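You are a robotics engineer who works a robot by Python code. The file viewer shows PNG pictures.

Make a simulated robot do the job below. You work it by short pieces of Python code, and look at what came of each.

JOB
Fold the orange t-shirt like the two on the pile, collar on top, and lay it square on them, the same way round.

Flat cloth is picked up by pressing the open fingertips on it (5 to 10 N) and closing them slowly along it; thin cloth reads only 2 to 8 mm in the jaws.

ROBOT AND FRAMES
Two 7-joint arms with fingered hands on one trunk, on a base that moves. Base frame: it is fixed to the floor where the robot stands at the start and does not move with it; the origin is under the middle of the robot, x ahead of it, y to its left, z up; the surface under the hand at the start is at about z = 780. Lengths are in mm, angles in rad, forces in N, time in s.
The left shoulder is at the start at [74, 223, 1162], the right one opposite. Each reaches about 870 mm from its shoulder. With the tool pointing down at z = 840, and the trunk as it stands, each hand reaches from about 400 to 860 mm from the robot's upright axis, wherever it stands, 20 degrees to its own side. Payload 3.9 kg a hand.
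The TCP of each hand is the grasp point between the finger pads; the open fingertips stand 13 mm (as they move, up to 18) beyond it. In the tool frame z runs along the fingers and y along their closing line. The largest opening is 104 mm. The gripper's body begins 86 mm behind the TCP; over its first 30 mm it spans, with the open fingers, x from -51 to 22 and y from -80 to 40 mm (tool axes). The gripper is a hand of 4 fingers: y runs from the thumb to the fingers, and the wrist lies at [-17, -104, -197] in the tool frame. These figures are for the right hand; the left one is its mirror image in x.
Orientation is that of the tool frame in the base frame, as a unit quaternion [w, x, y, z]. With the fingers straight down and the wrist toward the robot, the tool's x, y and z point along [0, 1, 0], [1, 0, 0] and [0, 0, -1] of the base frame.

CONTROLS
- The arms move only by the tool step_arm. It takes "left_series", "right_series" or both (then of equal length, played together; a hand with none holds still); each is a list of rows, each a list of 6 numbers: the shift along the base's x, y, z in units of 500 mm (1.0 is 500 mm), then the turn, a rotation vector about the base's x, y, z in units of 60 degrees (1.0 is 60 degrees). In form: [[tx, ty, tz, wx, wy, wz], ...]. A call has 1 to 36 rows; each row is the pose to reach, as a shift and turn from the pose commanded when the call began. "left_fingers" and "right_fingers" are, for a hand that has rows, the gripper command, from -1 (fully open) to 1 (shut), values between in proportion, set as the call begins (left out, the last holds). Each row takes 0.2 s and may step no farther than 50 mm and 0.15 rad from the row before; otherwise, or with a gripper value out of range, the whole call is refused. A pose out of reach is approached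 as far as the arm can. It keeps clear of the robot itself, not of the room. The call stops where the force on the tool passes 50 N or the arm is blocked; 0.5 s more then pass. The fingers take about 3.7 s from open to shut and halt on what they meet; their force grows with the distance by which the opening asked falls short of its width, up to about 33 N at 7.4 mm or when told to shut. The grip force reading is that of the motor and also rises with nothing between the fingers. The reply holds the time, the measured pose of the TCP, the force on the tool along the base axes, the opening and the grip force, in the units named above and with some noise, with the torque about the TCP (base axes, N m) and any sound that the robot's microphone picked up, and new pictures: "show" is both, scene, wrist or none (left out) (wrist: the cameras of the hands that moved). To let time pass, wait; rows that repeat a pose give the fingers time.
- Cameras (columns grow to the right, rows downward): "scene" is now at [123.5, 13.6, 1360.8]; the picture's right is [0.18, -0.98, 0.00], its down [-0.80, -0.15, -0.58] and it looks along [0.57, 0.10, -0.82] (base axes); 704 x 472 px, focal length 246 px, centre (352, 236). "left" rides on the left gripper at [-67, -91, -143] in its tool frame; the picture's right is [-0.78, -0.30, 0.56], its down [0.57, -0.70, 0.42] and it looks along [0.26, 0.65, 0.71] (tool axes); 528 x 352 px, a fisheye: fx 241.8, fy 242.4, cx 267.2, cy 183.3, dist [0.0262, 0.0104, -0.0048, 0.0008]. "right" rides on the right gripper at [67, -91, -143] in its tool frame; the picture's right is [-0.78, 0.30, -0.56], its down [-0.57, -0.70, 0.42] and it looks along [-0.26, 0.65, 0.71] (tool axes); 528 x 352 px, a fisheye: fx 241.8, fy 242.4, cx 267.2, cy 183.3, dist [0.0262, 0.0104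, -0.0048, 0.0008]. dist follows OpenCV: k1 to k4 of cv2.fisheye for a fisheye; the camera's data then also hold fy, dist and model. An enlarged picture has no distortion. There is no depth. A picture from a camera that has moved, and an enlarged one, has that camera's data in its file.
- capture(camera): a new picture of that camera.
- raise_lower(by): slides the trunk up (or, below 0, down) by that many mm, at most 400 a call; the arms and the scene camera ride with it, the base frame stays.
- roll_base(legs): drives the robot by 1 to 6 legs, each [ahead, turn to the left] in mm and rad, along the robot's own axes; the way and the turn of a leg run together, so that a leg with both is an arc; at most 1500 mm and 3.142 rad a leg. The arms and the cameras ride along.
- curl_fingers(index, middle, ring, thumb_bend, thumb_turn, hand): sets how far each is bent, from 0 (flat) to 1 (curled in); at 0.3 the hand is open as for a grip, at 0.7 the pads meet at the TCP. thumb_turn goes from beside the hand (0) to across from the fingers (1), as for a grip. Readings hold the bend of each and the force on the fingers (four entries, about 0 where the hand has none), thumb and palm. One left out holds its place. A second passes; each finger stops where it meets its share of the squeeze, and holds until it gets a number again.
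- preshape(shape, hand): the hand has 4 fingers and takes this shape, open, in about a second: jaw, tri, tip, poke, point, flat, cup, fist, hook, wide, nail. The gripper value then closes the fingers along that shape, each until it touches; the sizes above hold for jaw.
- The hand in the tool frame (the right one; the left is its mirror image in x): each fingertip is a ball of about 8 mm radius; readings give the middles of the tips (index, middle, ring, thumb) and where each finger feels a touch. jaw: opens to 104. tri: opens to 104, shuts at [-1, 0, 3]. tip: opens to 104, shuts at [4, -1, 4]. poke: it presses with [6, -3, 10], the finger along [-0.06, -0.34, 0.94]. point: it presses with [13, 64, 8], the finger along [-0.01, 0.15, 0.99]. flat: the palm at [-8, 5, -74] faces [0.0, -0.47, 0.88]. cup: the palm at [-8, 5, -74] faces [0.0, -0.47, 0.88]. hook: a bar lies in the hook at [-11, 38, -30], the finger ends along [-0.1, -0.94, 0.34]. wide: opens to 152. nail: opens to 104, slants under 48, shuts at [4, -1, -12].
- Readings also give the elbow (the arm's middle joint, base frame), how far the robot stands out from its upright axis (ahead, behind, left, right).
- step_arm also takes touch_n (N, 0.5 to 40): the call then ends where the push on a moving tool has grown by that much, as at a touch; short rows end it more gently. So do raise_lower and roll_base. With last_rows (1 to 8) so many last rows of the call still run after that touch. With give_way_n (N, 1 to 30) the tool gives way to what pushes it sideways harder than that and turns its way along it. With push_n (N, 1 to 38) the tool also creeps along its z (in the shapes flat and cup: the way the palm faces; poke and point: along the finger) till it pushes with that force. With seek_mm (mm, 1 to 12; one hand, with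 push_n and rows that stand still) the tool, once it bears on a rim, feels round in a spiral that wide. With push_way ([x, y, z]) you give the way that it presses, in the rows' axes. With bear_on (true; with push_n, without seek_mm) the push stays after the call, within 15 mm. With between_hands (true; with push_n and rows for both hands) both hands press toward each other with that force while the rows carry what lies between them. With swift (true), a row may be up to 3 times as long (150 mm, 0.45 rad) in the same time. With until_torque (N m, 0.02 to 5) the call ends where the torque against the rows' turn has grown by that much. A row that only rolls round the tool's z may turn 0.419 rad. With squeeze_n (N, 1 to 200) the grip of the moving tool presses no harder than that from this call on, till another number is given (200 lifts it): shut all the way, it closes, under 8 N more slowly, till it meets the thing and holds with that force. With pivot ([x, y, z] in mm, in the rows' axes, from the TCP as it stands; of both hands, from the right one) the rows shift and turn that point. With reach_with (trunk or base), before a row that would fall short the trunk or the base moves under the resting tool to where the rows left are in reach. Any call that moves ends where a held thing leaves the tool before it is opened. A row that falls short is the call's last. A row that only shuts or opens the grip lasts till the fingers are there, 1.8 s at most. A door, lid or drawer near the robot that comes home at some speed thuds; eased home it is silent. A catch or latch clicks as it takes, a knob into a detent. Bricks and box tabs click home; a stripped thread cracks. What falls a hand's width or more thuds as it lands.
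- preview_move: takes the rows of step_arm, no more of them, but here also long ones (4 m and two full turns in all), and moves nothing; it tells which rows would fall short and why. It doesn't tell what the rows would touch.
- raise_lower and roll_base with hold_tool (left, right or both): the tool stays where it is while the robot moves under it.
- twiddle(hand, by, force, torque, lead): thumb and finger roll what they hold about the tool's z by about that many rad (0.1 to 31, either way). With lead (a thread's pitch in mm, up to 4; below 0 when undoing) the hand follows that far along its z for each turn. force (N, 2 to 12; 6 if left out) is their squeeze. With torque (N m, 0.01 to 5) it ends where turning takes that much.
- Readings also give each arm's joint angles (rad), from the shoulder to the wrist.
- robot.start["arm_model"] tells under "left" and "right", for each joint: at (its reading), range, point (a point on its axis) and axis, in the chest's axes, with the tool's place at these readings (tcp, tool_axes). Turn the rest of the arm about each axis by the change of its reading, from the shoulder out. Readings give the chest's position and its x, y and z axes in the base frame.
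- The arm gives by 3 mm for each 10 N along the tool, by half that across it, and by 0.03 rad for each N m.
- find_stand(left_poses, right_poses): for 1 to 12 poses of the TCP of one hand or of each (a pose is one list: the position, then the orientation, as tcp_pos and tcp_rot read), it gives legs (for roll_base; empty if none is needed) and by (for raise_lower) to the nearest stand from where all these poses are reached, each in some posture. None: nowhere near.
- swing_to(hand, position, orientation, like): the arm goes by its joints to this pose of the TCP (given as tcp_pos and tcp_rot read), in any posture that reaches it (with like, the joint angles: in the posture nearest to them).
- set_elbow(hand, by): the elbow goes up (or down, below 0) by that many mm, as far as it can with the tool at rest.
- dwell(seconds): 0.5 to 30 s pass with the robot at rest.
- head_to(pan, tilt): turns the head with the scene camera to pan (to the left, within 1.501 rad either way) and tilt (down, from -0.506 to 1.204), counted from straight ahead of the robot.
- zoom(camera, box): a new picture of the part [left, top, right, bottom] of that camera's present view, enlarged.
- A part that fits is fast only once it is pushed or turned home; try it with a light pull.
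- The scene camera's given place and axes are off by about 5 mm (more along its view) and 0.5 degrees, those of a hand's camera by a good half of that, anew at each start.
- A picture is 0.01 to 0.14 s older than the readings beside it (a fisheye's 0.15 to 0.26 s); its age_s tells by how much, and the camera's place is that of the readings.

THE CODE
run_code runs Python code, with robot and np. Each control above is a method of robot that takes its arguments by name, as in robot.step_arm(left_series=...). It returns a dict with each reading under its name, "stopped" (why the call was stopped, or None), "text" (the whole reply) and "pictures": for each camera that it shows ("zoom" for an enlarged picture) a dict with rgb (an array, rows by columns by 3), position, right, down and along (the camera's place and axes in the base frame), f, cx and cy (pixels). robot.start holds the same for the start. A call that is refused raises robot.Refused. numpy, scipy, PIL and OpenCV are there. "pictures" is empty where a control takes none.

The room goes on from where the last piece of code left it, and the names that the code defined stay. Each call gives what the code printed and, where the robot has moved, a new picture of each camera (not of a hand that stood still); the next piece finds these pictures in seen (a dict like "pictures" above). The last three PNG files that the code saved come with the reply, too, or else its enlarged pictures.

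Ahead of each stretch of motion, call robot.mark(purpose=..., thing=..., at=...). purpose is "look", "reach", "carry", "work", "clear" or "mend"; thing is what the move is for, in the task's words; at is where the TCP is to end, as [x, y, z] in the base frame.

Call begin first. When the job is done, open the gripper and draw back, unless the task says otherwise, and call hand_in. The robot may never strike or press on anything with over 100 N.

Request:
begin()

```text
The code runs in /workdir/runs/start0.
clock: 0.0
left_tcp_pos: [462.1, 321.9, 1043.5]
left_tcp_rot: [0.004, 0.709, 0.705, -0.001]
left_contact_force: [0.0, 0.0, 0.0]
left_ft_torque: [0.0, 0.0, 0.0]
left_grip_width: 103.7
left_gripper_force: 0.1
left_shape: jaw
left_bend: [0.3, 0.3, 0.3, 0.3, 0.98]
left_finger forces: [0.1, 0.0, 0.0, 0.0, 0.0, 0.0]
left_fingertips: [[-12.4, 59.2, 3.0], [11.5, 61.0, 4.2], [35.1, 60.0, 0.1], [-0.5, -60.3, 1.4]]
left_joint angles: [0.192, 0.766, 0.244, 2.45, 0.826, -1.901, 0.501]
left_elbow: [150.9, 426.1, 968.0]
right_tcp_pos: [532.3, -59.5, 1013.7]
right_tcp_rot: [-0.001, 0.709, 0.705, -0.003]
right_contact_force: [0.0, 0.0, 0.0]
right_ft_torque: [0.0, 0.0, 0.0]
right_grip_width: 103.7
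right_gripper_force: 0.1
right_shape: jaw
right_bend: [0.3, 0.3, 0.3, 0.3, 0.98]
right_finger forces: [0.1, 0.0, 0.1, 0.0, 0.0, 0.0]
right_fingertips: [[12.5, 59.0, 2.7], [-11.2, 60.4, 4.2], [-34.7, 58.6, -1.2], [-0.3, -59.2, 1.4]]
right_joint angles: [0.567, -0.103, -0.384, 2.03, -0.211, -1.998, 0.449]
right_elbow: [245.0, -165.0, 931.1]
trunk travel left (down, up): [-614.0, 326.0]
robot x, y, heading: [-1.4, -0.2, 0.002]
stands out: [610.0, 240.0, 510.0, 290.0]
chest position: [0.2, 0.4, 1161.4]
chest axes: [[1.0, 0.0, -0.0001], [0.0, 1.0, -0.0001], [0.0001, 0.0001, 1.0]]
head pan, tilt: [0.182, 0.953]
at 0 s; pictures: scene, right, left
```

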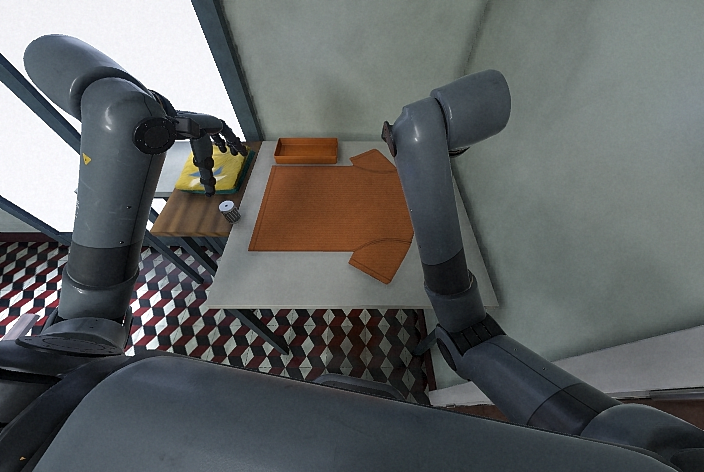

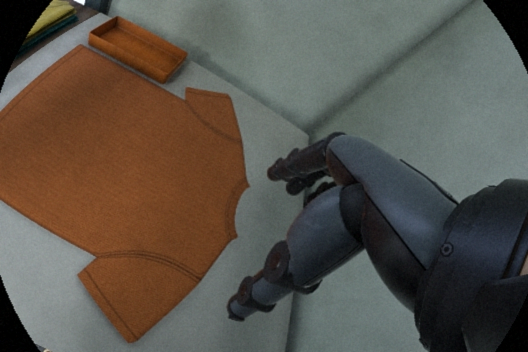

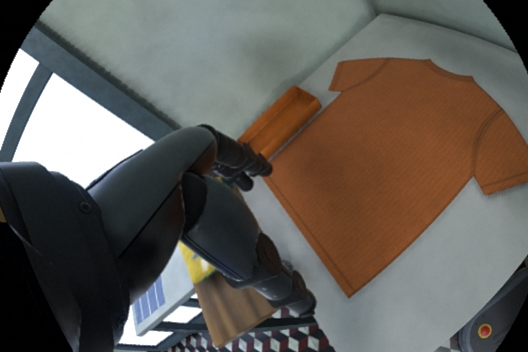

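```python
import numpy as np
from PIL import Image
S=robot.start
print(S.keys())
for k,v in S['pictures'].items():
    print(k,{a:b for a,b in v.items() if a!='rgb'})
print(S['arm_model'])
z=robot.zoom(camera='scene',box=[150,120,290,240])
print(z['text'])
z2=robot.zoom(camera='scene',box=[230,130,450,300])
```

```text
dict_keys(['stopped', 'text', 'clock', 'left_tcp_pos', 'left_tcp_rot', 'left_contact_force', 'left_ft_torque', 'left_grip_width', 'left_gripper_force', 'left_shape', 'left_bend', 'left_finger forces', 'left_fingertips', 'left_joint angles', 'left_elbow', 'right_tcp_pos', 'right_tcp_rot', 'right_contact_force', 'right_ft_torque', 'right_grip_width', 'right_gripper_force', 'right_shape', 'right_bend', 'right_finger forces', 'right_fingertips', 'right_joint angles', 'right_elbow', 'trunk travel left (down, up)', 'robot x, y, heading', 'stands out', 'chest position', 'chest axes', 'head pan, tilt', 'pictures', 'arm_model'])
scene {'position': array([ 123.5,   13.6, 1360.8]), 'right': array([ 1.799e-01, -9.837e-01,  1.000e-04]), 'down': array([-0.8021, -0.1468, -0.5788]), 'along': array([ 0.5694,  0.1041, -0.8155]), 'f': 246.4, 'cx': 352.0, 'cy': 236.0, 'age_s': 0.048}
right {'position': array([ 442.9,    7.8, 1156.5]), 'right': array([ 0.2947, -0.7756,  0.5582]), 'down': array([-0.7084, -0.5694, -0.4172]), 'along': array([ 0.6413, -0.2725, -0.7172]), 'f': 241.8, 'cx': 267.2, 'cy': 183.3, 'fy': 242.4, 'dist': array([ 0.0262,  0.0104, -0.0048,  0.0008]), 'model': 'fisheye', 'age_s': 0.235}
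left {'position': array([ 370. ,  256.7, 1186.9]), 'right': array([-0.302 , -0.7771, -0.5522]), 'down': array([-0.6956,  0.5757, -0.4297]), 'along': array([ 0.6517,  0.2544, -0.7144]), 'f': 241.8, 'cx': 267.2, 'cy': 183.3, 'fy': 242.4, 'dist': array([ 0.0262,  0.0104, -0.0048,  0.0008]), 'model': 'fisheye', 'age_s': 0.23}
{'left': {'at': [0.19146, 0.76585, 0.24487, 2.45131, 0.82554, -1.89997, 0.50143], 'range': [[-1.15192, 2.96706], [-0.40143, 2.56563], [-2.56563, 2.56563], [0.03491, 2.51327], [-2.86234, 2.86234], [-2.00713, 2.00713], [-3.00197, 3.00197]], 'point': [[69.8, 153.4, 0.1], [73.7, 222.8, 0.5], [88.5, 282.5, -60.7], [150.7, 425.4, -193.2], [225.7, 391.8, -115.6], [356.8, 340.5, 78.5], [390.1, 340.0, 34.7]], 'axis': [[0.0, -0.9553, -0.2956], [0.9817, -0.0563, 0.1819], [-0.1701, -0.6884, 0.7051], [0.321, -0.7152, -0.6208], [-0.4621, 0.4539, -0.7618], [-0.3898, -0.8756, -0.2852], [-0.6044, 0.0096, 0.7967]], 'slides': [False, False, False, False, False, False, False], 'tcp': [461.8, 321.7, -117.6], 'tool_axes': [[0.0078, 1.0, -0.0061], [1.0, -0.0078, 0.0033], [0.0032, -0.0061, -1.0]]}, 'right': {'at': [0.56671, -0.10315, -0.38345, 2.03017, -0.21031, -1.99927, 0.44872], 'range': [[-1.15192, 2.96706], [-0.40143, 2.56563], [-2.56563, 2.56563], [0.03491, 2.51327], [-2.86234, 2.86234], [-2.00713, 2.00713], [-3.00197, 3.00197]], 'point': [[69.8, -153.7, 0.1], [80.9, -222.2, 3.1], [123.7, -209.6, -71.2], [244.6, -164.9, -230.1], [312.0, -111.2, -156.9], [428.5, -75.2, 49.6], [461.3, -75.6, 5.5]], 'axis': [[0.0, -0.9554, 0.2954], [-0.8436, -0.1586, -0.513], [0.4939, 0.1455, -0.8573], [0.5109, -0.8463, 0.1507], [0.4116, 0.3948, 0.8214], [0.3421, -0.9023, 0.2622], [0.5973, -0.0066, -0.802]], 'slides': [False, False, False, False, False, False, False], 'tcp': [531.9, -59.8,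 -147.6], 'tool_axes': [[0.0065, 1.0, -0.0034], [1.0, -0.0066, -0.0056], [-0.0056, -0.0034, -1.0]]}}
3.93 times; it has an f, cx and cy of its own
at 0 s; pictures: 002_zoom.png, 003_zoom.png
```

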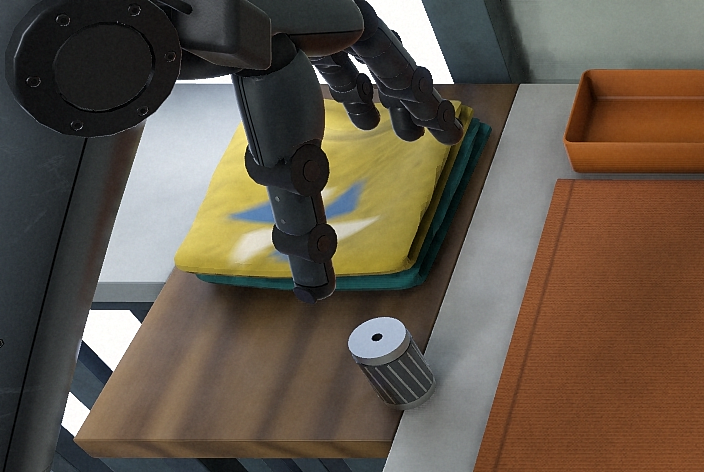

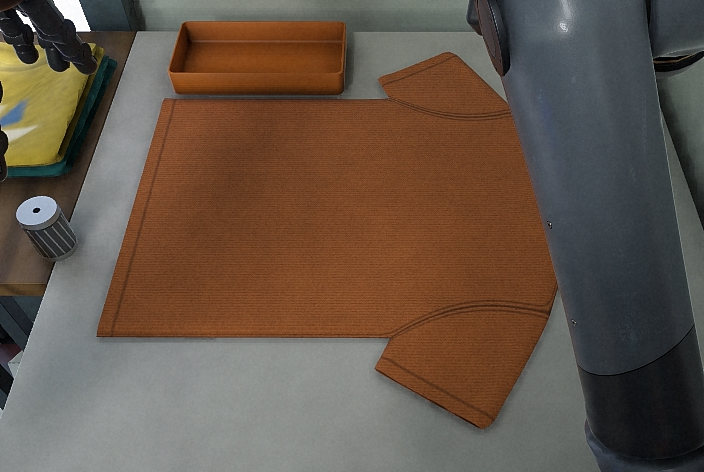

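```python
import cv2
def proj(p,P):
    P=np.asarray(P,float); d=P-np.array(p['position'])
    x=d@np.array(p['right']); y=d@np.array(p['down']); zz=d@np.array(p['along'])
    if p.get('model')=='fisheye':
        r=np.hypot(x,y); th=np.arctan2(r,zz); k=p['dist']
        td=th*(1+k[0]*th**2+k[1]*th**4+k[2]*th**6+k[3]*th**8)
        s=td/np.maximum(r,1e-9)
        return np.stack([p['cx']+p['f']*x*s,p['cy']+p['fy']*y*s],-1)
    zz=np.where(zz>1,zz,np.nan)
    return np.stack([p['cx']+p['f']*x/zz,p['cy']+p['f']*y/zz],-1)
def ray(p,u,v):
    if p.get('model')=='fisheye':
        a=(u-p['cx'])/p['f']; b=(v-p['cy'])/p['fy']; td=np.hypot(a,b); th=td;k=p['dist']
        for i in range(20):
            th=td/(1+k[0]*th**2+k[1]*th**4+k[2]*th**6+k[3]*th**8)
        s=np.sin(th)/max(td,1e-9); l=np.array([a*s,b*s,np.cos(th)])
    else:
        l=np.array([(u-p['cx'])/p['f'],(v-p['cy'])/p['f'],1.])
    d=l[0]*np.array(p['right'])+l[1]*np.array(p['down'])+l[2]*np.array(p['along'])
    return d/np.linalg.norm(d)
def hit(p,u,v,z=780):
    d=ray(p,u,v); o=np.array(p['position']); return o+d*(z-o[2])/d[2]
def top(p,z=780,xr=(250,1000),yr=(-350,800),s=1.0,name=None,grid=50):
    xs=np.arange(xr[1],xr[0],-1/s); ys=np.arange(yr[1],yr[0],-1/s)
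    X,Y=np.meshgrid(xs,ys,indexing='ij')
    uv=proj(p,np.stack([X,Y,np.full_like(X,z)],-1))
    uv=np.nan_to_num(uv,nan=-10).astype(np.float32)
    im=cv2.remap(np.ascontiguousarray(p['rgb']),uv[...,0]-0.5*0,uv[...,1]-0.5*0,cv2.INTER_CUBIC)
    raw=im.copy()
    if grid:
        ov=im.copy()
        for x in range(int(np.ceil(xr[0]/grid))*grid,xr[1]+1,grid):
            r=int(round((xr[1]-x)*s)); cv2.line(ov,(0,r),(im.shape[1],r),(0,255,255),1)
        for y in range(int(np.ceil(yr[0]/grid))*grid,yr[1]+1,grid):
            c=int(round((yr[1]-y)*s)); cv2.line(ov,(c,0),(c,im.shape[0]),(0,255,255),1)
        im=cv2.addWeighted(ov,0.3,im,0.7,0)
        for x in range(int(np.ceil(xr[0]/grid))*grid,xr[1]+1,grid):
            r=int(round((xr[1]-x)*s)); cv2.putText(im,str(x),(2,r-2),0,0.4,(255,0,0),1)
        for y in range(int(np.ceil(yr[0]/grid))*grid,yr[1]+1,grid):
            c=int(round((yr[1]-y)*s)); cv2.putText(im,str(y),(c+2,12),0,0.4,(255,0,0),1)
    if name: Image.fromarray(im).save(name)
    return raw
P0=S['pictures']
top(P0['scene'],name='t_scene.png');top(P0['right'],name='t_right.png');top(P0['left'],name='t_left.png')
```

```text
at 0 s; pictures: t_scene.png, t_right.png, t_left.png
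```

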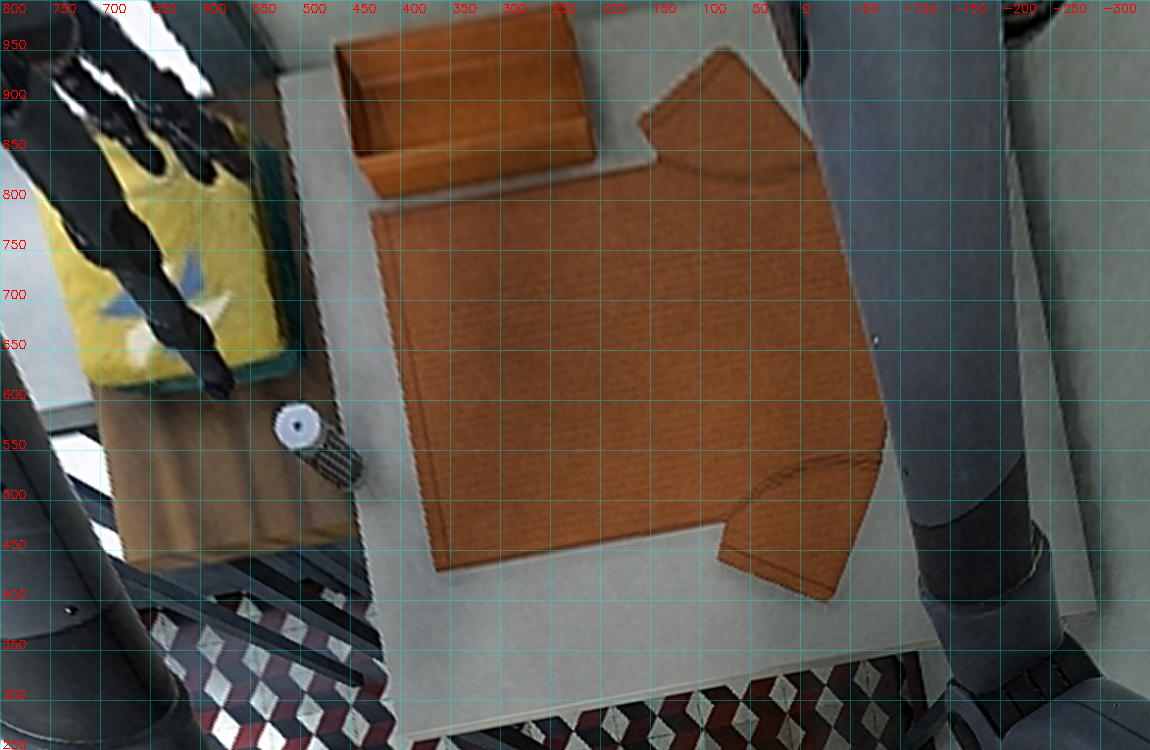

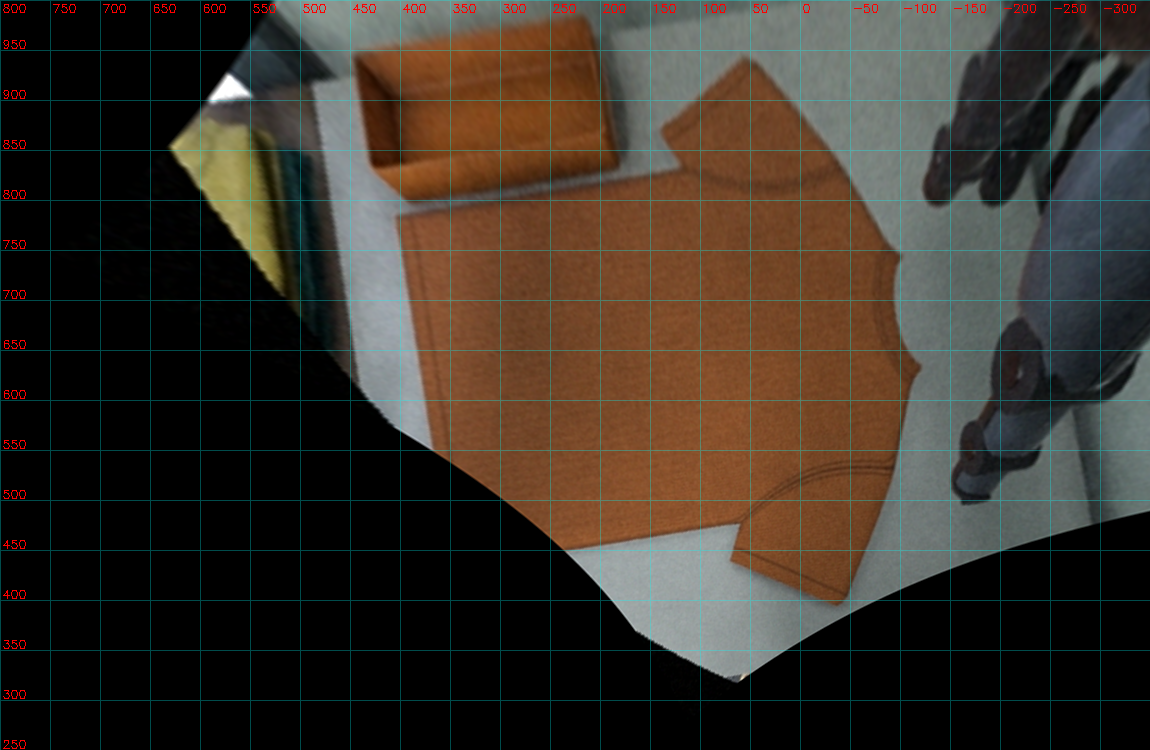

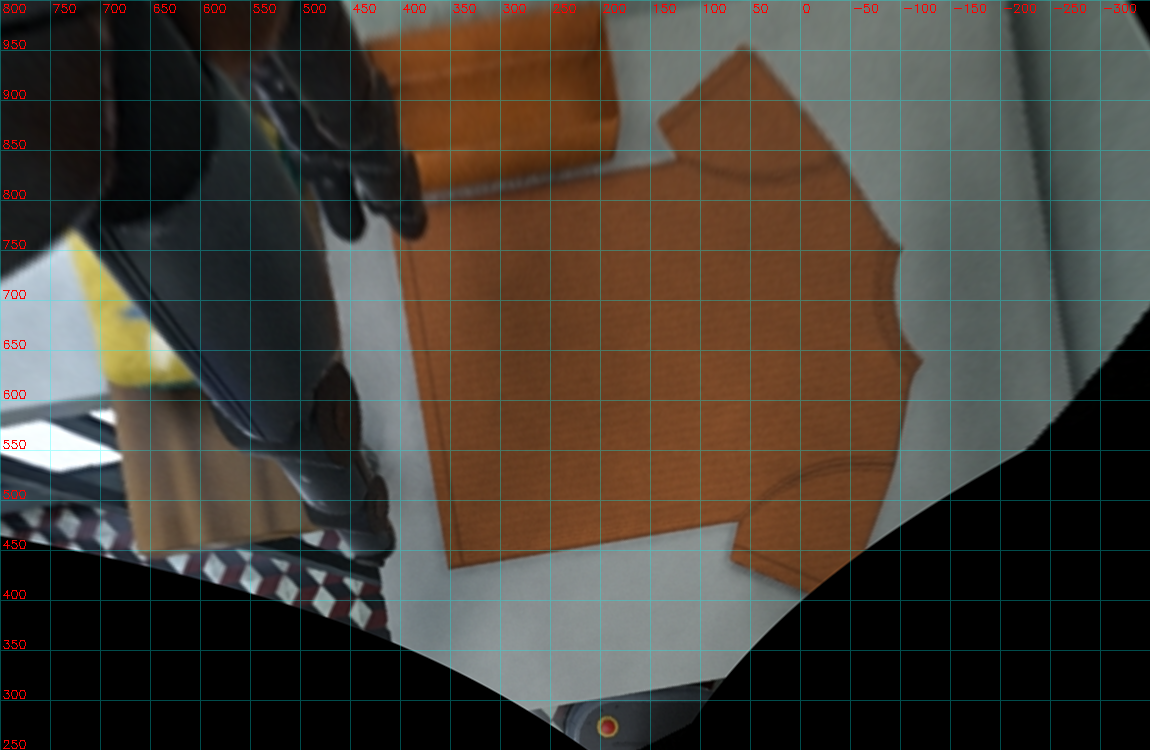

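```python
z3=robot.zoom(camera='scene',box=[170,135,270,205])
z4=robot.zoom(camera='right',box=[130,70,330,330])
z5=robot.zoom(camera='right',box=[0,0,130,90])
```

```text
at 0 s; pictures: 004_zoom.png, 005_zoom.png, 006_zoom.png
```

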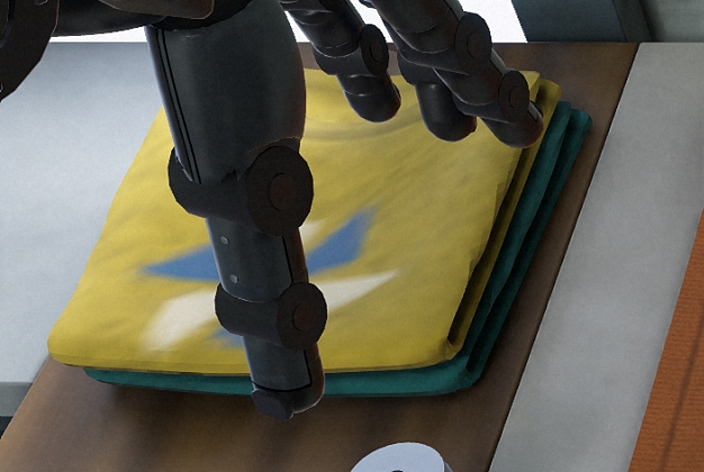

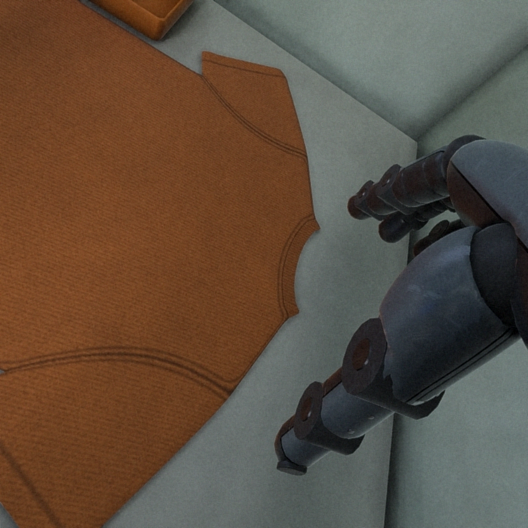

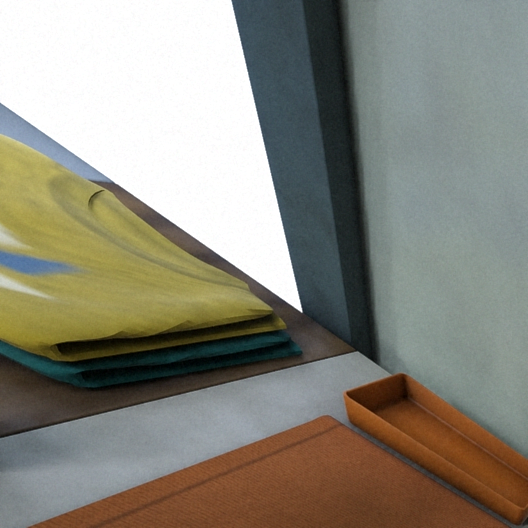

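```python
z6=robot.zoom(camera='right',box=[205,165,293,253])
z7=robot.zoom(camera='right',box=[10,0,98,70])
z8=robot.zoom(camera='left',box=[150,215,270,345])
```

```text
at 0 s; pictures: 007_zoom.png, 008_zoom.png, 009_zoom.png
```

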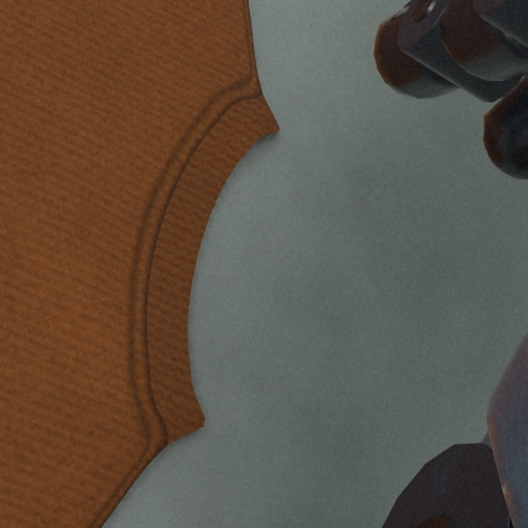

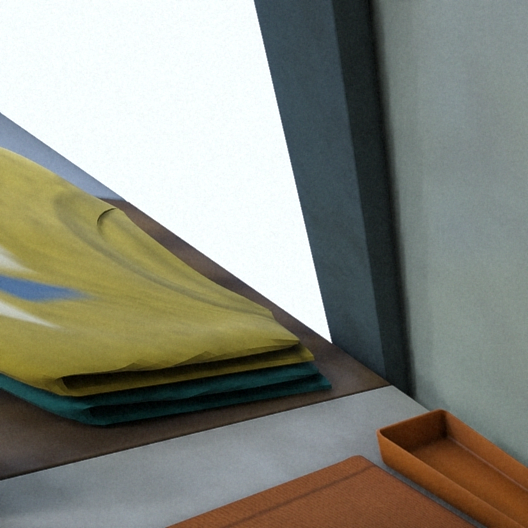

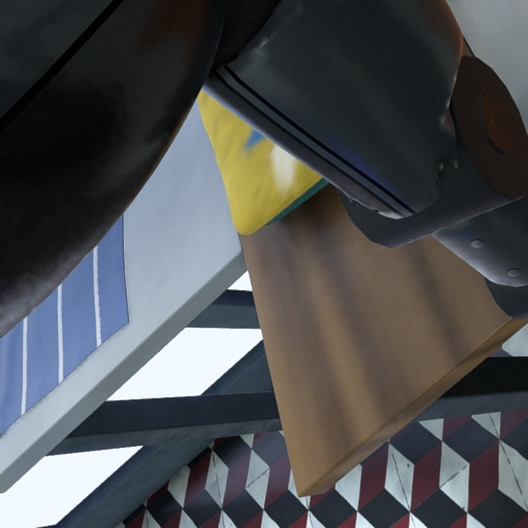

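```python
zl=robot.zoom(camera='left',box=[300,40,528,210])
zr=robot.zoom(camera='right',box=[60,30,280,350])
zl2=robot.zoom(camera='left',box=[290,220,410,330])
for q in (zl,zr,zl2,z,z2,z3,z7): 
    p=q['pictures']['zoom']; print(p['rgb'].shape,{a:b for a,b in p.items() if a!='rgb'})
```

```text
(528, 528, 3) {'position': array([ 370. ,  256.7, 1186.9]), 'right': array([-0.302 , -0.7771, -0.5522]), 'down': array([-0.6956,  0.5757, -0.4297]), 'along': array([ 0.6517,  0.2544, -0.7144]), 'f': 227.6, 'cx': 39.7, 'cy': 487.9, 'age_s': 0.23}
(528, 528, 3) {'position': array([ 442.9,    7.8, 1156.5]), 'right': array([ 0.2947, -0.7756,  0.5582]), 'down': array([-0.7084, -0.5694, -0.4172]), 'along': array([ 0.6413, -0.2725, -0.7172]), 'f': 251.1, 'cx': 430.6, 'cy': 247.7, 'age_s': 0.235}
(528, 528, 3) {'position': array([ 370. ,  256.7, 1186.9]), 'right': array([-0.302 , -0.7771, -0.5522]), 'down': array([-0.6956,  0.5757, -0.4297]), 'along': array([ 0.6517,  0.2544, -0.7144]), 'f': 793.7, 'cx': -75.8, 'cy': -106.2, 'age_s': 0.23}
(472, 704, 3) {'position': array([ 123.5,   13.6, 1360.8]), 'right': array([ 1.799e-01, -9.837e-01,  1.000e-04]), 'down': array([-0.8021, -0.1468, -0.5788]), 'along': array([ 0.5694,  0.1041, -0.8155]), 'f': 969.3, 'cx': 871.2, 'cy': 456.3, 'age_s': 0.048}
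(472, 704, 3) {'position': array([ 123.5,   13.6, 1360.8]), 'right': array([ 1.799e-01, -9.837e-01,  1.000e-04]), 'down': array([-0.8021, -0.1468, -0.5788]), 'along': array([ 0.5694,  0.1041, -0.8155]), 'f': 684.2, 'cx': 385.3, 'cy': 294.3, 'age_s': 0.048}
(472, 704, 3) {'position': array([ 123.5,   13.6, 1360.8]), 'right': array([ 1.799e-01, -9.837e-01,  1.000e-04]), 'down': array([-0.8021, -0.1468, -0.5788]), 'along': array([ 0.5694,  0.1041, -0.8155]), 'f': 1661.7, 'cx': 1242.1, 'cy': 681.0, 'age_s': 0.048}
(528, 528, 3) {'position': array([ 442.9,    7.8, 1156.5]), 'right': array([ 0.2947, -0.7756,  0.5582]), 'down': array([-0.7084, -0.5694, -0.4172]), 'along': array([ 0.6413, -0.2725, -0.7172]), 'f': 341.9, 'cx': 733.0, 'cy': 733.0, 'age_s': 0.235}
at 0 s; pictures: 010_zoom.png, 011_zoom.png, 012_zoom.png
```

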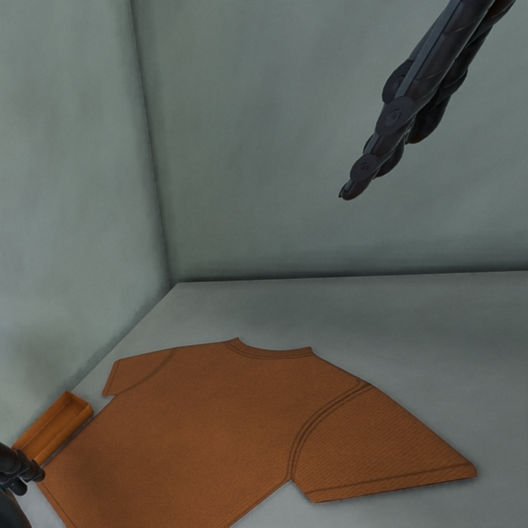

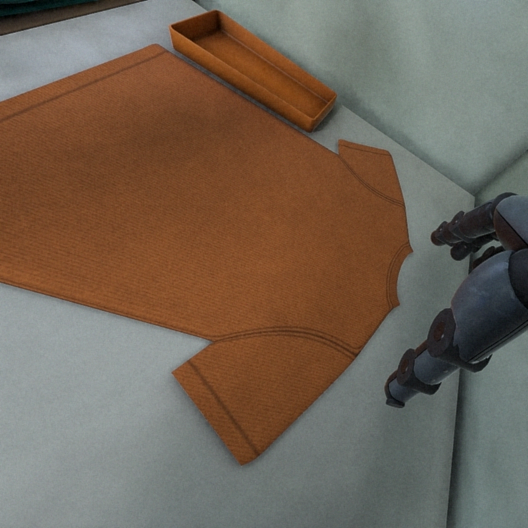

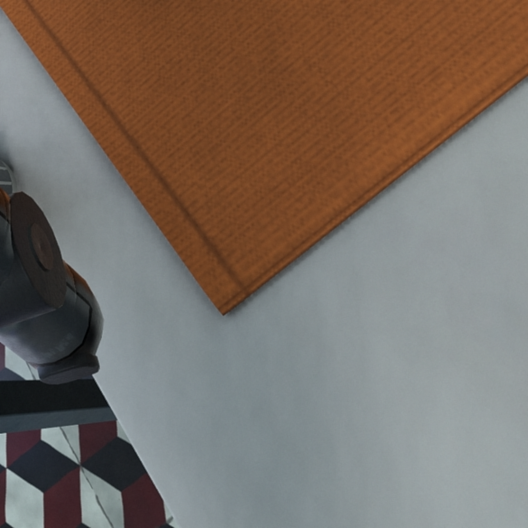

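```python
from scipy.optimize import least_squares
from scipy.spatial.transform import Rotation as Ro
Z=lambda q:q['pictures']['zoom']
obs={
'hem_near':[('s',Z(z2),97,336),('l',Z(zl2),223,315)],
'hem_far':[('s',Z(z2),163,99),('r',Z(zr),158,44)],
'pit_near':[('s',Z(z2),388,338),('r',Z(zr),212,342),('l',Z(zl),291,480)],
'sl_near_lo':[('s',Z(z2),375,369),('r',Z(zr),172,373),('l',Z(zl),313,503)],
'sl_near_out':[('s',Z(z2),485,430),('r',Z(zr),243,466),('l',Z(zl),479,475)],
'pit_far':[('s',Z(z2),389,99),('r',Z(zr),338,154),('l',Z(zl),115,396)],
'sl_far_lo':[('s',Z(z2),378,78),('r',Z(zr),339,139),('l',Z(zl),102,395)],
'sl_far_out':[('s',Z(z2),452,51),('r',Z(zr),390,151),('l',Z(zl),116,361)],
'col_far':[('r',Z(zr),413,252),('l',Z(zl),238,337)],
'col_near':[('r',Z(zr),399,305),('l',Z(zl),311,347)],
'tab_far_left':[('s',Z(z3),640,43),('r',Z(z7),393,386)],
'tray_top_nl':[('s',Z(z2),168,71),('r',Z(zr),169,26)],
'tray_top_nr':[('s',Z(z2),345,72),('r',Z(zr),313,120),('l',Z(zl),91,405)],
}
def adj(p,d):
    q=dict(p); R=Ro.from_rotvec(d[3:]).as_matrix()
    q['position']=np.array(p['position'])+d[:3]
    for k in('right','down','along'): q[k]=R@np.array(p[k])
    return q
names=list(obs); cams='srl'
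def res(x):
    D={c:x[6*i:6*i+6] for i,c in enumerate(cams)}; r=[]
    for i,n in enumerate(names):
        P=x[18+3*i:21+3*i]
        for c,p,u,v in obs[n]:
            r+=list((proj(adj(p,D[c]),P)-[u,v])/1.0)
        if i<10: r.append((P[2]-x[-1])/1.0)
    for c in cams:
        k=1 if c=='s' else 0.7
        r+=list(D[c][:3]/(5*k))+list(D[c][3:]/(0.008*k))
    r.append((x[-1]-783)/10)
    return np.array(r)
x0=np.r_[np.zeros(18),np.concatenate([hit(obs[n][0][1],*obs[n][0][2:]) for n in names]),783]
sol=least_squares(res,x0,x_scale='jac'); x=sol.x
print(np.round(x[:18].reshape(3,6),4),x[-1],np.sqrt(np.mean(sol.fun**2)))
PT={n:x[18+3*i:21+3*i] for i,n in enumerate(names)}
for n in names: print(n,np.round(PT[n],1))
DS=x[:6]
```

```text
[[ 7.9550e-01 -3.5559e+00 -1.1135e+00 -2.2000e-03  2.9000e-03 -1.2600e-02]
 [ 6.4990e-01  1.8071e+00  2.3296e+00  4.2000e-03  4.0000e-04  5.3000e-03]
 [-1.0397e+00 -6.4800e-02 -1.2499e+00  3.6000e-03 -2.3000e-03 -1.2000e-03]] 778.6399852173964 0.5115110579486619
hem_near [429.9 352.7 778.5]
hem_far [787.9 413.8 778.2]
pit_near [476.2  64.9 778.8]
sl_near_lo [439.5  72.8 778.7]
sl_near_out [394.3 -37.1 778.7]
pit_far [836.8 125.2 778.6]
sl_far_lo [874.6 145.6 778.8]
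sl_far_out [950.9  55.7 778.7]
col_far [ 747.6 -100.8  778.7]
col_near [ 634.4 -119.3  778.7]
tab_far_left [932.1 509.6 769.6]
tray_top_nl [805.9 407.1 807.5]
tray_top_nr [834.3 183.5 812.6]
at 0 s; pictures: none, as the robot has not moved
```

```python
DR=x[6:12]; DL=x[12:18]
def tri(lst):
    A=np.zeros((3,3));b=np.zeros(3);rs=[]
    for p,u,v in lst:
        d=ray(p,u,v);M=np.eye(3)-np.outer(d,d);A+=M;b+=M@p['position'];rs.append((M,p['position']))
    P=np.linalg.solve(A,b); return P,[round(float(np.linalg.norm(M@(P-o))),1) for M,o in rs]
TH=np.radians(9.45); EA=np.array([np.cos(TH),np.sin(TH),0]); EB=np.array([-np.sin(TH),np.cos(TH),0]); EZ=np.array([0,0,1.])
ab=lambda P:np.array([P@EA,P@EB,P[2]])
W=lambda a,b,z:a*EA+b*EB+z*EZ
for n in names: print(n,np.round(ab(PT[n]),1))
s3=adj(Z(z3),DS); r7=adj(Z(z7),DR); l8=adj(Z(z8),DL); s1=adj(Z(z),DS)
for n,l in {'y_top_nr':[(s3,445,345),(r7,58,376)],'y_top_fr':[(s3,540,73),(r7,301,342)],'y_low_fr':[(s3,560,85),(r7,313,352)],'t_bot_fr':[(s3,590,122),(r7,331,389)],'t_bot_nr':[(s3,470,388),(r7,88,425)],
 'y_nl':[(s3,52,358),(l8,242,233)],'side_nl':[(s1,74,439),(l8,300,487)]}.items():
    P,e=tri(l); print(n,np.round(ab(P),1),e)
def topab(p,z=779,ar=(330,1020),br=(-330,700),s=1.0,name=None,grid=50):
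    As=np.arange(ar[1],ar[0],-1/s); Bs=np.arange(br[1],br[0],-1/s)
    A,B=np.meshgrid(As,Bs,indexing='ij')
    uv=proj(p,A[...,None]*EA+B[...,None]*EB+z*EZ)
    uv=np.nan_to_num(uv,nan=-10).astype(np.float32)
    im=cv2.remap(np.ascontiguousarray(p['rgb']),uv[...,0]-0.5,uv[...,1]-0.5,cv2.INTER_CUBIC); raw=im.copy()
    if grid:
        ov=im.copy(); ga=range(int(np.ceil(ar[0]/grid))*grid,ar[1]+1,grid); gb=range(int(np.ceil(br[0]/grid))*grid,br[1]+1,grid)
        for a in ga: r=int(round((ar[1]-a)*s)); cv2.line(ov,(0,r),(im.shape[1],r),(0,255,255),1)
        for b in gb: c=int(round((br[1]-b)*s)); cv2.line(ov,(c,0),(c,im.shape[0]),(0,255,255),1)
        im=cv2.addWeighted(ov,0.25,im,0.75,0)
        for a in ga: r=int(round((ar[1]-a)*s)); cv2.putText(im,str(a),(2,r-2),0,0.4,(255,0,0),1)
        for b in gb: c=int(round((br[1]-b)*s)); cv2.putText(im,str(b),(c+2,12),0,0.4,(255,0,0),1)
    if name: Image.fromarray(im).save(name)
    return raw
topab(adj(P0['scene'],DS),name='a.png'); topab(s3,z=812,ar=(640,980),br=(330,640),s=2,name='b.png');
```

```text
hem_near [482.  277.3 778.5]
hem_far [845.1 278.8 778.2]
pit_near [480.4 -14.2 778.8]
sl_near_lo [ 4.455e+02 -3.000e-01  7.787e+02]
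sl_near_out [ 382.9 -101.3  778.7]
pit_far [846.  -13.9 778.6]
sl_far_lo [886.6   0.  778.8]
sl_far_out [ 947.2 -101.2  778.7]
col_far [ 720.9 -222.1  778.7]
col_near [ 606.2 -221.8  778.7]
tab_far_left [1003.1  349.7  769.6]
tray_top_nl [861.8 269.3 807.5]
tray_top_nr [853.1  44.1 812.6]
y_top_nr [714.6 373.  804.1] [3.3, 3.3]
y_top_fr [917.7 374.9 808. ] [0.2, 0.2]
y_low_fr [917.7 366.  803.2] [2.0, 2.0]
t_bot_fr [921.7 359.5 773.5] [0.3, 0.3]
t_bot_nr [709.8 369.  776.8] [0.7, 0.7]
y_nl [715.8 569.6 789.5] [0.8, 0.8]
side_nl [558.2 596.  762.6] [0.9, 0.9]
at 0 s; pictures: a.png, b.png
```

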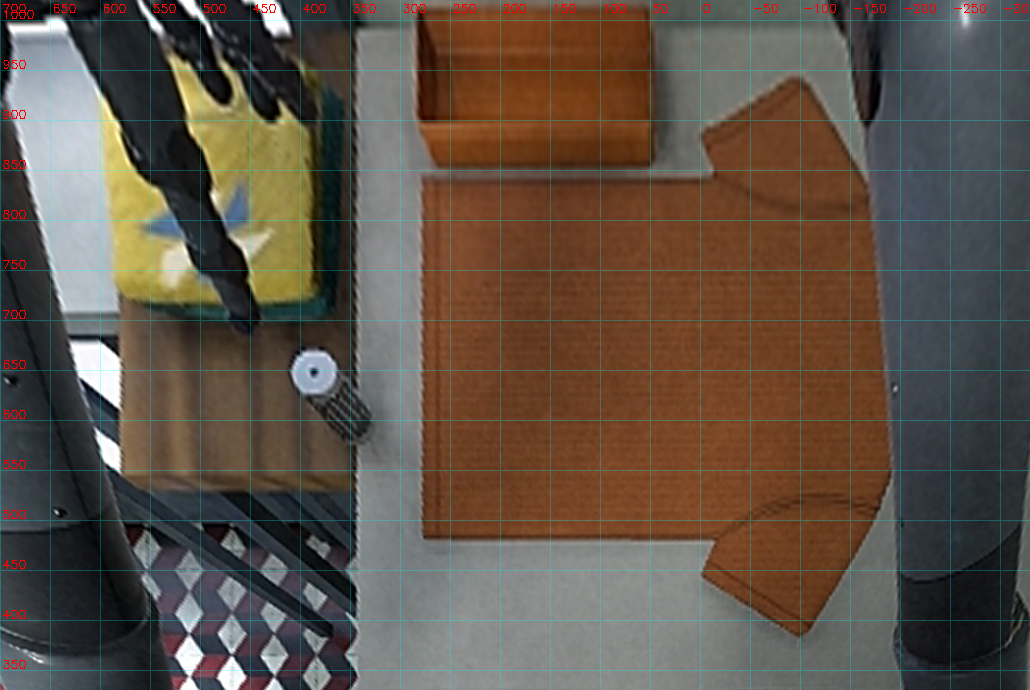

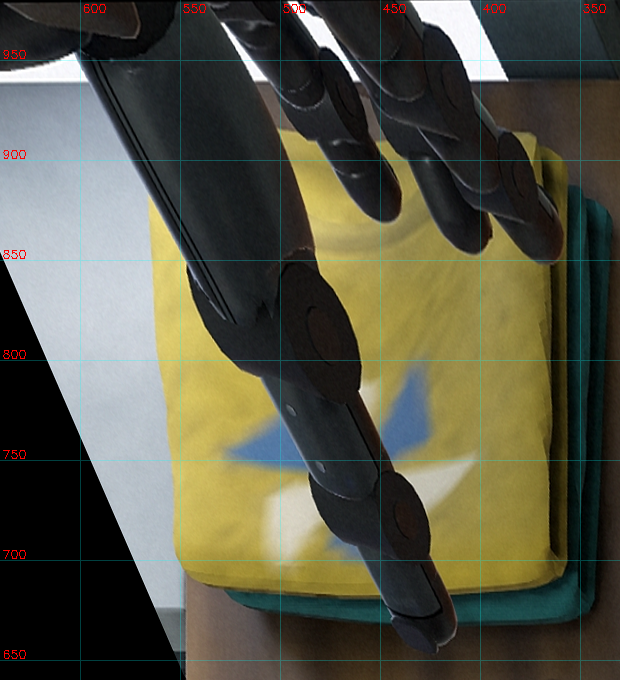

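```python
def q2R(q): return Ro.from_quat([q[1],q[2],q[3],q[0]])
def R2q(R): q=R.as_quat(); return [float(q[3]),float(q[0]),float(q[1]),float(q[2])]
RDOWN=Ro.from_matrix(np.array([[0,1,0],[1,0,0],[0,0,-1.]]).T)
def ori(psi=0,tilt=0,roll=0):
    # psi: yaw of tool y from table axis a (deg); tilt>0: hand's back leans toward tool +y; roll>0: leans to the left of tool y
    return Ro.from_rotvec(EZ*(TH+np.radians(psi)))*Ro.from_rotvec([0,np.radians(tilt),0])*Ro.from_rotvec([-np.radians(roll),0,0])*RDOWN
ST={'r':S}
CMD={h:(np.array(S[h+'_tcp_pos']),q2R(S[h+'_tcp_rot'])) for h in('left','right')}
def meas(h,r=None):
    r=r or ST['r']; return np.array(r[h+'_tcp_pos']),q2R(r[h+'_tcp_rot'])
def sync(*hs):
    for h in hs or ('left','right'): CMD[h]=meas(h)
def rows(h,poses):
    p0,R0=CMD[h]
    return [[float(v) for v in np.r_[(p-p0)/500,(R*R0.inv()).as_rotvec()/np.radians(60)]] for p,R in poses]
def ease(t): return t*t*(3-2*t)
def line(A,B,n,e=True):
    d=(B[1]*A[1].inv()).as_rotvec(); out=[]
    for i in range(1,n+1):
        t=i/n; t=ease(t) if e else t
        out.append((A[0]+(B[0]-A[0])*t,Ro.from_rotvec(d*t)*A[1]))
    return out
from scipy.interpolate import PchipInterpolator,CubicSpline
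def spline(keys,n,ts=None,e=True,pchip=True):
    P=np.array([k[0] for k in keys]); R0=keys[0][1]; V=np.array([(k[1]*R0.inv()).as_rotvec() for k in keys])
    if ts is None:
        d=np.linalg.norm(np.diff(P,axis=0),axis=1)+150*np.linalg.norm(np.diff(V,axis=0),axis=1)+1e-3; ts=np.r_[0,np.cumsum(d)]/d.sum()
    f=(PchipInterpolator if pchip else CubicSpline)(ts,np.c_[P,V]); out=[]
    for i in range(1,n+1):
        t=i/n; t=(0.6*ease(t)+0.4*t) if e else t; v=f(t); out.append((v[:3],Ro.from_rotvec(v[3:])*R0))
    return out
gv=lambda w:float(np.clip(1-w/52,-1,1))
def tips(h,r=None):
    r=r or ST['r']; p,R=meas(h,r); return np.array([ab(p+R.apply(t)) for t in r[h+'_fingertips']])
def rep(r=None):
    r=r or ST['r']; print('t',r['clock'],'stopped',r['stopped'],'base',r['robot x, y, heading'],'chest z',r['chest position'][2])
    for h in('left','right'):
        p,R=meas(h,r); print(h,'ab',np.round(ab(p),1),'err',np.round(ab(p-CMD[h][0]),1),round(np.degrees((R*CMD[h][1].inv()).magnitude()),1),'F',r[h+'_contact_force'],'w',r[h+'_grip_width'],'gf',r[h+'_gripper_force'],'ff',r[h+'_finger forces'])
        print('   tips',np.round(tips(h,r),1).tolist(),'q',r[h+'_joint angles'],'elb',np.round(ab(np.array(r[h+'_elbow']))))
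def mv(L=None,R=None,wl=None,wr=None,pre=False,quiet=False,**kw):
    a={}
    if L: a['left_series']=rows('left',L)
    if R: a['right_series']=rows('right',R)
    if pre:
        r=robot.preview_move(**a); print(r['text']); return r
    if wl is not None: a['left_fingers']=gv(wl)
    if wr is not None: a['right_fingers']=gv(wr)
    r=robot.step_arm(**a,**kw); ST['r']=r
    if L: CMD['left']=L[-1]
    if R: CMD['right']=R[-1]
    if not quiet: rep(r)
    if r['stopped']: sync(*[h for h,s in(('left',L),('right',R)) if s])
    return r
# arm model
AM=S['arm_model']
def fk(h,q):
    m=AM[h]; R=np.eye(3); t=np.zeros(3); pts=[]
    for i in range(7):
        p=np.array(m['point'][i]); pts.append(R@p+t)
        Ri=Ro.from_rotvec(np.array(m['axis'][i])*(q[i]-m['at'][i])).as_matrix()
        t=t+R@(p-Ri@p); R=R@Ri
    return R@np.array(m['tcp'])+t,R@np.array(m['tool_axes']).T,pts
def ik(h,pose,base,q0=None,wq=0.5):
    # base=(a,b,heading deg from a,chest z)
    Rb=Ro.from_rotvec(EZ*(TH+np.radians(base[2]))); c=W(base[0],base[1],base[3])
    p=Rb.inv().apply(pose[0]-c); R=(Rb.inv()*pose[1]).as_matrix(); rg=np.array(AM[h]['range'])
    q0=np.array(q0 if q0 is not None else [0.6,0.3,0,1.6,0,-1.5,0.4]); q0=np.clip(q0,rg[:,0]+.031,rg[:,1]-.031)
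    def f(q):
        a,b,_=fk(h,q); return np.r_[a-p,200*Ro.from_matrix(b@R.T).as_rotvec(),wq*(q-q0)]
    s=least_squares(f,q0,bounds=(rg[:,0]+.03,rg[:,1]-.03)); pts=[ab(Rb.apply(v)+c) for v in fk(h,s.x)[2]]
    return s.x,float(np.linalg.norm(s.fun[:6])),pts
HL=(W(504,240,828),ori(0)); HR=(W(419,-85,828),ori(0))
mv(line(CMD['left'],HL,12),line(CMD['right'],HR,12),pre=True)
for h,ps in(('left',[HL,(W(504,240,795),ori(0)),(W(590,240,800),ori(0,30))]),('right',[HR,(W(419,-85,795),ori(0)),(W(550,-85,900),ori(0,15)),(W(670,-85,800),ori(0,30)),(W(730,-85,810),ori(0,30))])):
    q=S[h+'_joint angles']
    for p in ps:
        q,e,pts=ik(h,p,(0,0,-9.45,1161),q); print(h,np.round(q,2),round(e,1),np.round(pts[3]),np.round(pts[5]))
```

```text
every row is in reach
left fingertips at the last pose, as now bent (base frame): [[518.0, 317.0, 825.0], [515.0, 340.0, 824.0], [511.0, 364.0, 828.0], [398.0, 310.0, 827.0]]
right fingertips at the last pose, as now bent (base frame): [[483.0, 6.0, 825.0], [488.0, -16.0, 824.0], [491.0, -40.0, 828.0], [368.0, -25.0, 827.0]]
left [-0.25  0.61 -0.11  2.3   0.24 -1.34  0.57] 0.0 [ 87. 375. 923.] [ 400.  257. 1025.]
left [-0.28  0.58 -0.15  2.23  0.19 -1.24  0.57] 0.0 [ 77. 370. 921.] [399. 257. 992.]
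left [ 0.37  0.57 -0.16  1.61  0.59 -1.75  0.43] 0.0 [263. 328. 945.] [ 598.  257. 1022.]
right [-0.02  0.13 -0.82  2.17 -0.31 -1.53  0.6 ] 0.0 [  43. -251.  871.] [ 315. -102. 1025.]
right [-0.06  0.16 -0.83  2.11 -0.32 -1.43  0.63] 0.0 [  30. -257.  872.] [ 315. -102.  992.]
right [ 0.61 -0.05 -0.47  1.67  0.09 -1.84  0.52] 0.0 [ 224. -215.  937.] [ 500. -102. 1117.]
right [ 1.42 -0.01 -1.48  0.36  1.56 -1.16  0.5 ] 8.7 [ 330. -173. 1108.] [ 665. -104. 1024.]
right [ 1.45  0.01 -1.52  0.36  1.57 -1.04  0.51] 46.4 [ 332. -177. 1115.] [ 670. -114. 1037.]
at 0 s; pictures: scene
```

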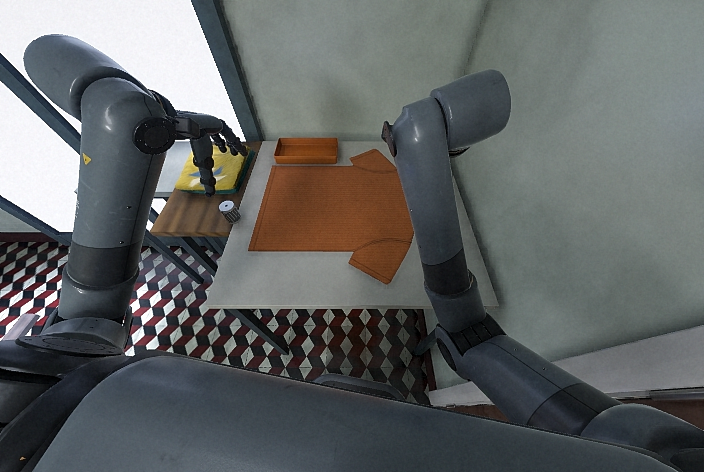

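```python
sc=adj(P0['scene'],DS)
for n,(u,v,zz) in {'wall floor1':(424,315,0),'wall floor2':(431,400,0),'table fr':(498,306,773),'table fl':(206,306,773),'leg foot':(287,353,0),'leg r':(419,353,0)}.items(): print(n,np.round(ab(hit(sc,u,v,zz))))
for base in[(50,0,5,1161),(110,0,8,1161)]:
  print(base)
  for h,ps in(('left',[(W(504,240,795),ori(0)),(W(590,240,800),ori(0,30)),(W(810,240,795),ori(0))]),('right',[(W(419,-85,795),ori(0)),(W(550,-85,900),ori(0,15)),(W(670,-85,800),ori(0,30)),(W(730,-85,810),ori(0,30)),(W(890,-85,795),ori(0))])):
    q=S[h+'_joint angles']
    for p in ps:
        q,e,pts=ik(h,p,base,q); print(h,np.round(q,2),round(e,1),np.round(pts[3]),np.round(pts[5]))
z9=robot.zoom(camera='scene',box=[190,280,470,440])
```

```text
wall floor1 [ 552. -408.    0.]
wall floor2 [ 162. -376.    0.]
table fr [ 331. -366.  773.]
table fl [329. 343. 773.]
leg foot [357. 317.   0.]
leg r [ 360. -351.    0.]
(50, 0, 5, 1161)
left [-0.11  0.58 -0.44  2.23  0.14 -1.28  0.58] 0.0 [ 82. 374. 911.] [400. 257. 992.]
left [ 0.51  0.42 -0.4   1.6   0.55 -1.76  0.45] 0.0 [266. 335. 943.] [ 598.  257. 1022.]
left [ 0.91  0.3  -0.53  0.81  0.47 -0.92  0.37] 0.0 [ 357.  280. 1014.] [705. 257. 992.]
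right [-0.4   0.32 -0.77  2.38 -0.48 -1.39  0.75] 0.0 [  43. -292.  896.] [ 315. -102.  992.]
right [ 0.28 -0.15 -0.26  2.04 -0.25 -1.98  0.31] 0.0 [ 239. -150.  895.] [ 500. -102. 1117.]
right [ 0.68 -0.03 -0.07  1.22  0.04 -1.74  0.36] 0.0 [ 343. -163.  952.] [ 678. -102. 1022.]
right [ 0.94  0.04 -0.05  0.82  0.14 -1.59  0.36] 0.0 [ 395. -159. 1013.] [ 738. -102. 1032.]
right [ 1.34  0.24 -1.86  0.36  1.55 -0.55  0.76] 15.0 [ 433. -163. 1092.] [ 766. -105.  990.]
(110, 0, 8, 1161)
left [-0.24  0.61 -0.49  2.36  0.07 -1.26  0.58] 0.0 [ 81. 377. 919.] [400. 257. 992.]
left [ 0.39  0.43 -0.44  1.81  0.53 -1.82  0.49] 0.0 [274. 348. 924.] [ 598.  257. 1022.]
left [ 0.71  0.33 -0.52  1.18  0.36 -1.06  0.44] 0.0 [361. 312. 971.] [705. 257. 992.]
right [-0.67  0.39 -0.85  2.48 -0.68 -1.28  0.82] 0.0 [  44. -308.  938.] [ 315. -102.  992.]
right [ 0.06 -0.32 -0.31  2.24 -0.5  -1.98  0.15] 0.0 [ 238. -105.  892.] [ 500. -102. 1117.]
right [ 0.46 -0.17  0.03  1.54 -0.19 -1.85  0.25] 0.0 [ 349. -130.  916.] [ 678. -102. 1022.]
right [ 0.66 -0.09  0.09  1.27 -0.1  -1.78  0.27] 0.0 [ 403. -137.  949.] [ 738. -102. 1032.]
right [ 0.82  0.03  0.02  0.87 -0.14 -1.04  0.38] 0.0 [ 443. -153.  983.] [ 786. -102.  992.]
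at 0 s; pictures: 015_zoom.png
```

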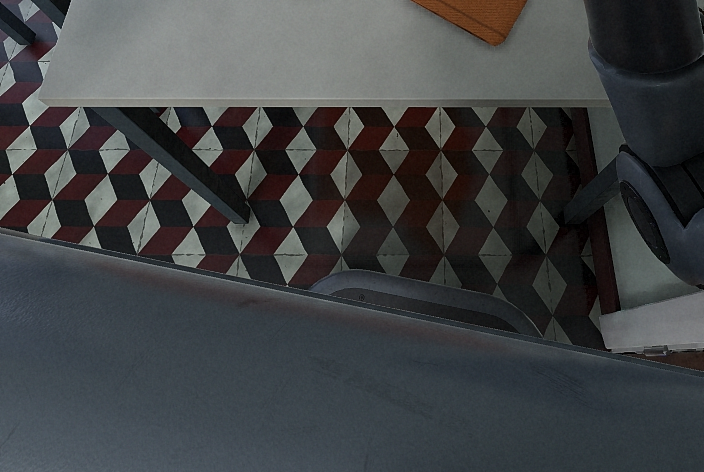

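```python
HL=(W(505,240,815),ori(0)); HR=(W(421,-83,815),ori(0))
robot.mark(purpose='reach',thing='near hem corner and near sleeve of the orange t-shirt',at=[float(v) for v in W(421,-83,795)])
r=mv(line(CMD['left'],HL,13),line(CMD['right'],HR,13),wl=38,wr=38)
print(r['text'])
```

```text
t 3.1 stopped None base [-1.4, -0.2, 0.002] chest z 1161.2
left ab [505.  239.5 815.6] err [-0.  -0.5  0.6] 0.2 F [0.0, 0.2, 0.1] w 37.2 gf 0.0 ff [0.1, 0.1, 0.0, 0.0, 0.0, 0.0]
   tips [[531.9, 230.3, 811.3], [532.4, 250.7, 812.0], [532.0, 271.7, 815.3], [476.8, 239.5, 813.3]] q [-0.258, 0.609, -0.133, 2.274, 0.23, -1.3, 0.579] elb [ 85. 376. 924.]
right ab [420.5 -83.5 815. ] err [-0.5 -0.5  0. ] 0.1 F [-0.1, -0.1, 0.2] w 37.7 gf 0.1 ff [0.0, 0.0, 0.0, 0.0, 0.0, 0.0]
   tips [[447.1, -74.0, 810.6], [448.0, -94.8, 810.9], [447.7, -115.5, 813.6], [393.1, -84.0, 811.3]] q [0.094, 0.316, -0.902, 2.171, -0.199, -1.524, 0.805] elb [  69. -305.  882.]
clock: 3.1
left_tcp_pos: [458.8, 319.2, 815.6]
left_tcp_rot: [-0.001, 0.647, 0.762, -0.001]
left_contact_force: [0.0, 0.2, 0.1]
left_ft_torque: [-0.02, 0.0, -0.01]
left_grip_width: 37.2
left_gripper_force: 0.0
left_shape: jaw
left_bend: [0.55, 0.55, 0.55, 0.55, 1.0]
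left_finger forces: [0.1, 0.1, 0.0, 0.0, 0.0, 0.0]
left_fingertips: [[-9.2, 26.9, 4.2], [11.2, 27.4, 3.5], [32.2, 27.0, 0.2], [-0.1, -28.2, 2.4]]
left_joint angles: [-0.258, 0.609, -0.133, 2.274, 0.23, -1.3, 0.579]
left_elbow: [22.0, 385.0, 924.1]
right_tcp_pos: [428.5, -13.3, 815.0]
right_tcp_rot: [0.0, 0.647, 0.762, 0.0]
right_contact_force: [-0.1, -0.1, 0.2]
right_ft_torque: [-0.01, 0.0, 0.01]
right_grip_width: 37.7
right_gripper_force: 0.1
right_shape: jaw
right_bend: [0.55, 0.55, 0.55, 0.56, 1.0]
right_finger forces: [0.0, 0.0, 0.0, 0.0, 0.0, 0.0]
right_fingertips: [[9.5, 26.6, 4.4], [-11.3, 27.5, 4.1], [-32.0, 27.3, 1.4], [-0.6, -27.4, 3.7]]
right_joint angles: [0.094, 0.316, -0.902, 2.171, -0.199, -1.524, 0.805]
right_elbow: [118.0, -290.0, 882.0]
left joints allow a turn about the tool's z of: [4.014, -1.571]
right joints allow a turn about the tool's z of: [0.873, -4.538]
trunk travel left (down, up): [-614.0, 326.0]
robot x, y, heading: [-1.4, -0.2, 0.002]
stands out: [520.0, 240.0, 460.0, 360.0]
chest position: [0.1, 0.4, 1161.2]
chest axes: [[1.0, 0.0, -0.0001], [0.0, 1.0, -0.0001], [0.0001, 0.0001, 1.0]]
head pan, tilt: [0.182, 0.953]
at 3 s; pictures: scene, right, left
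```

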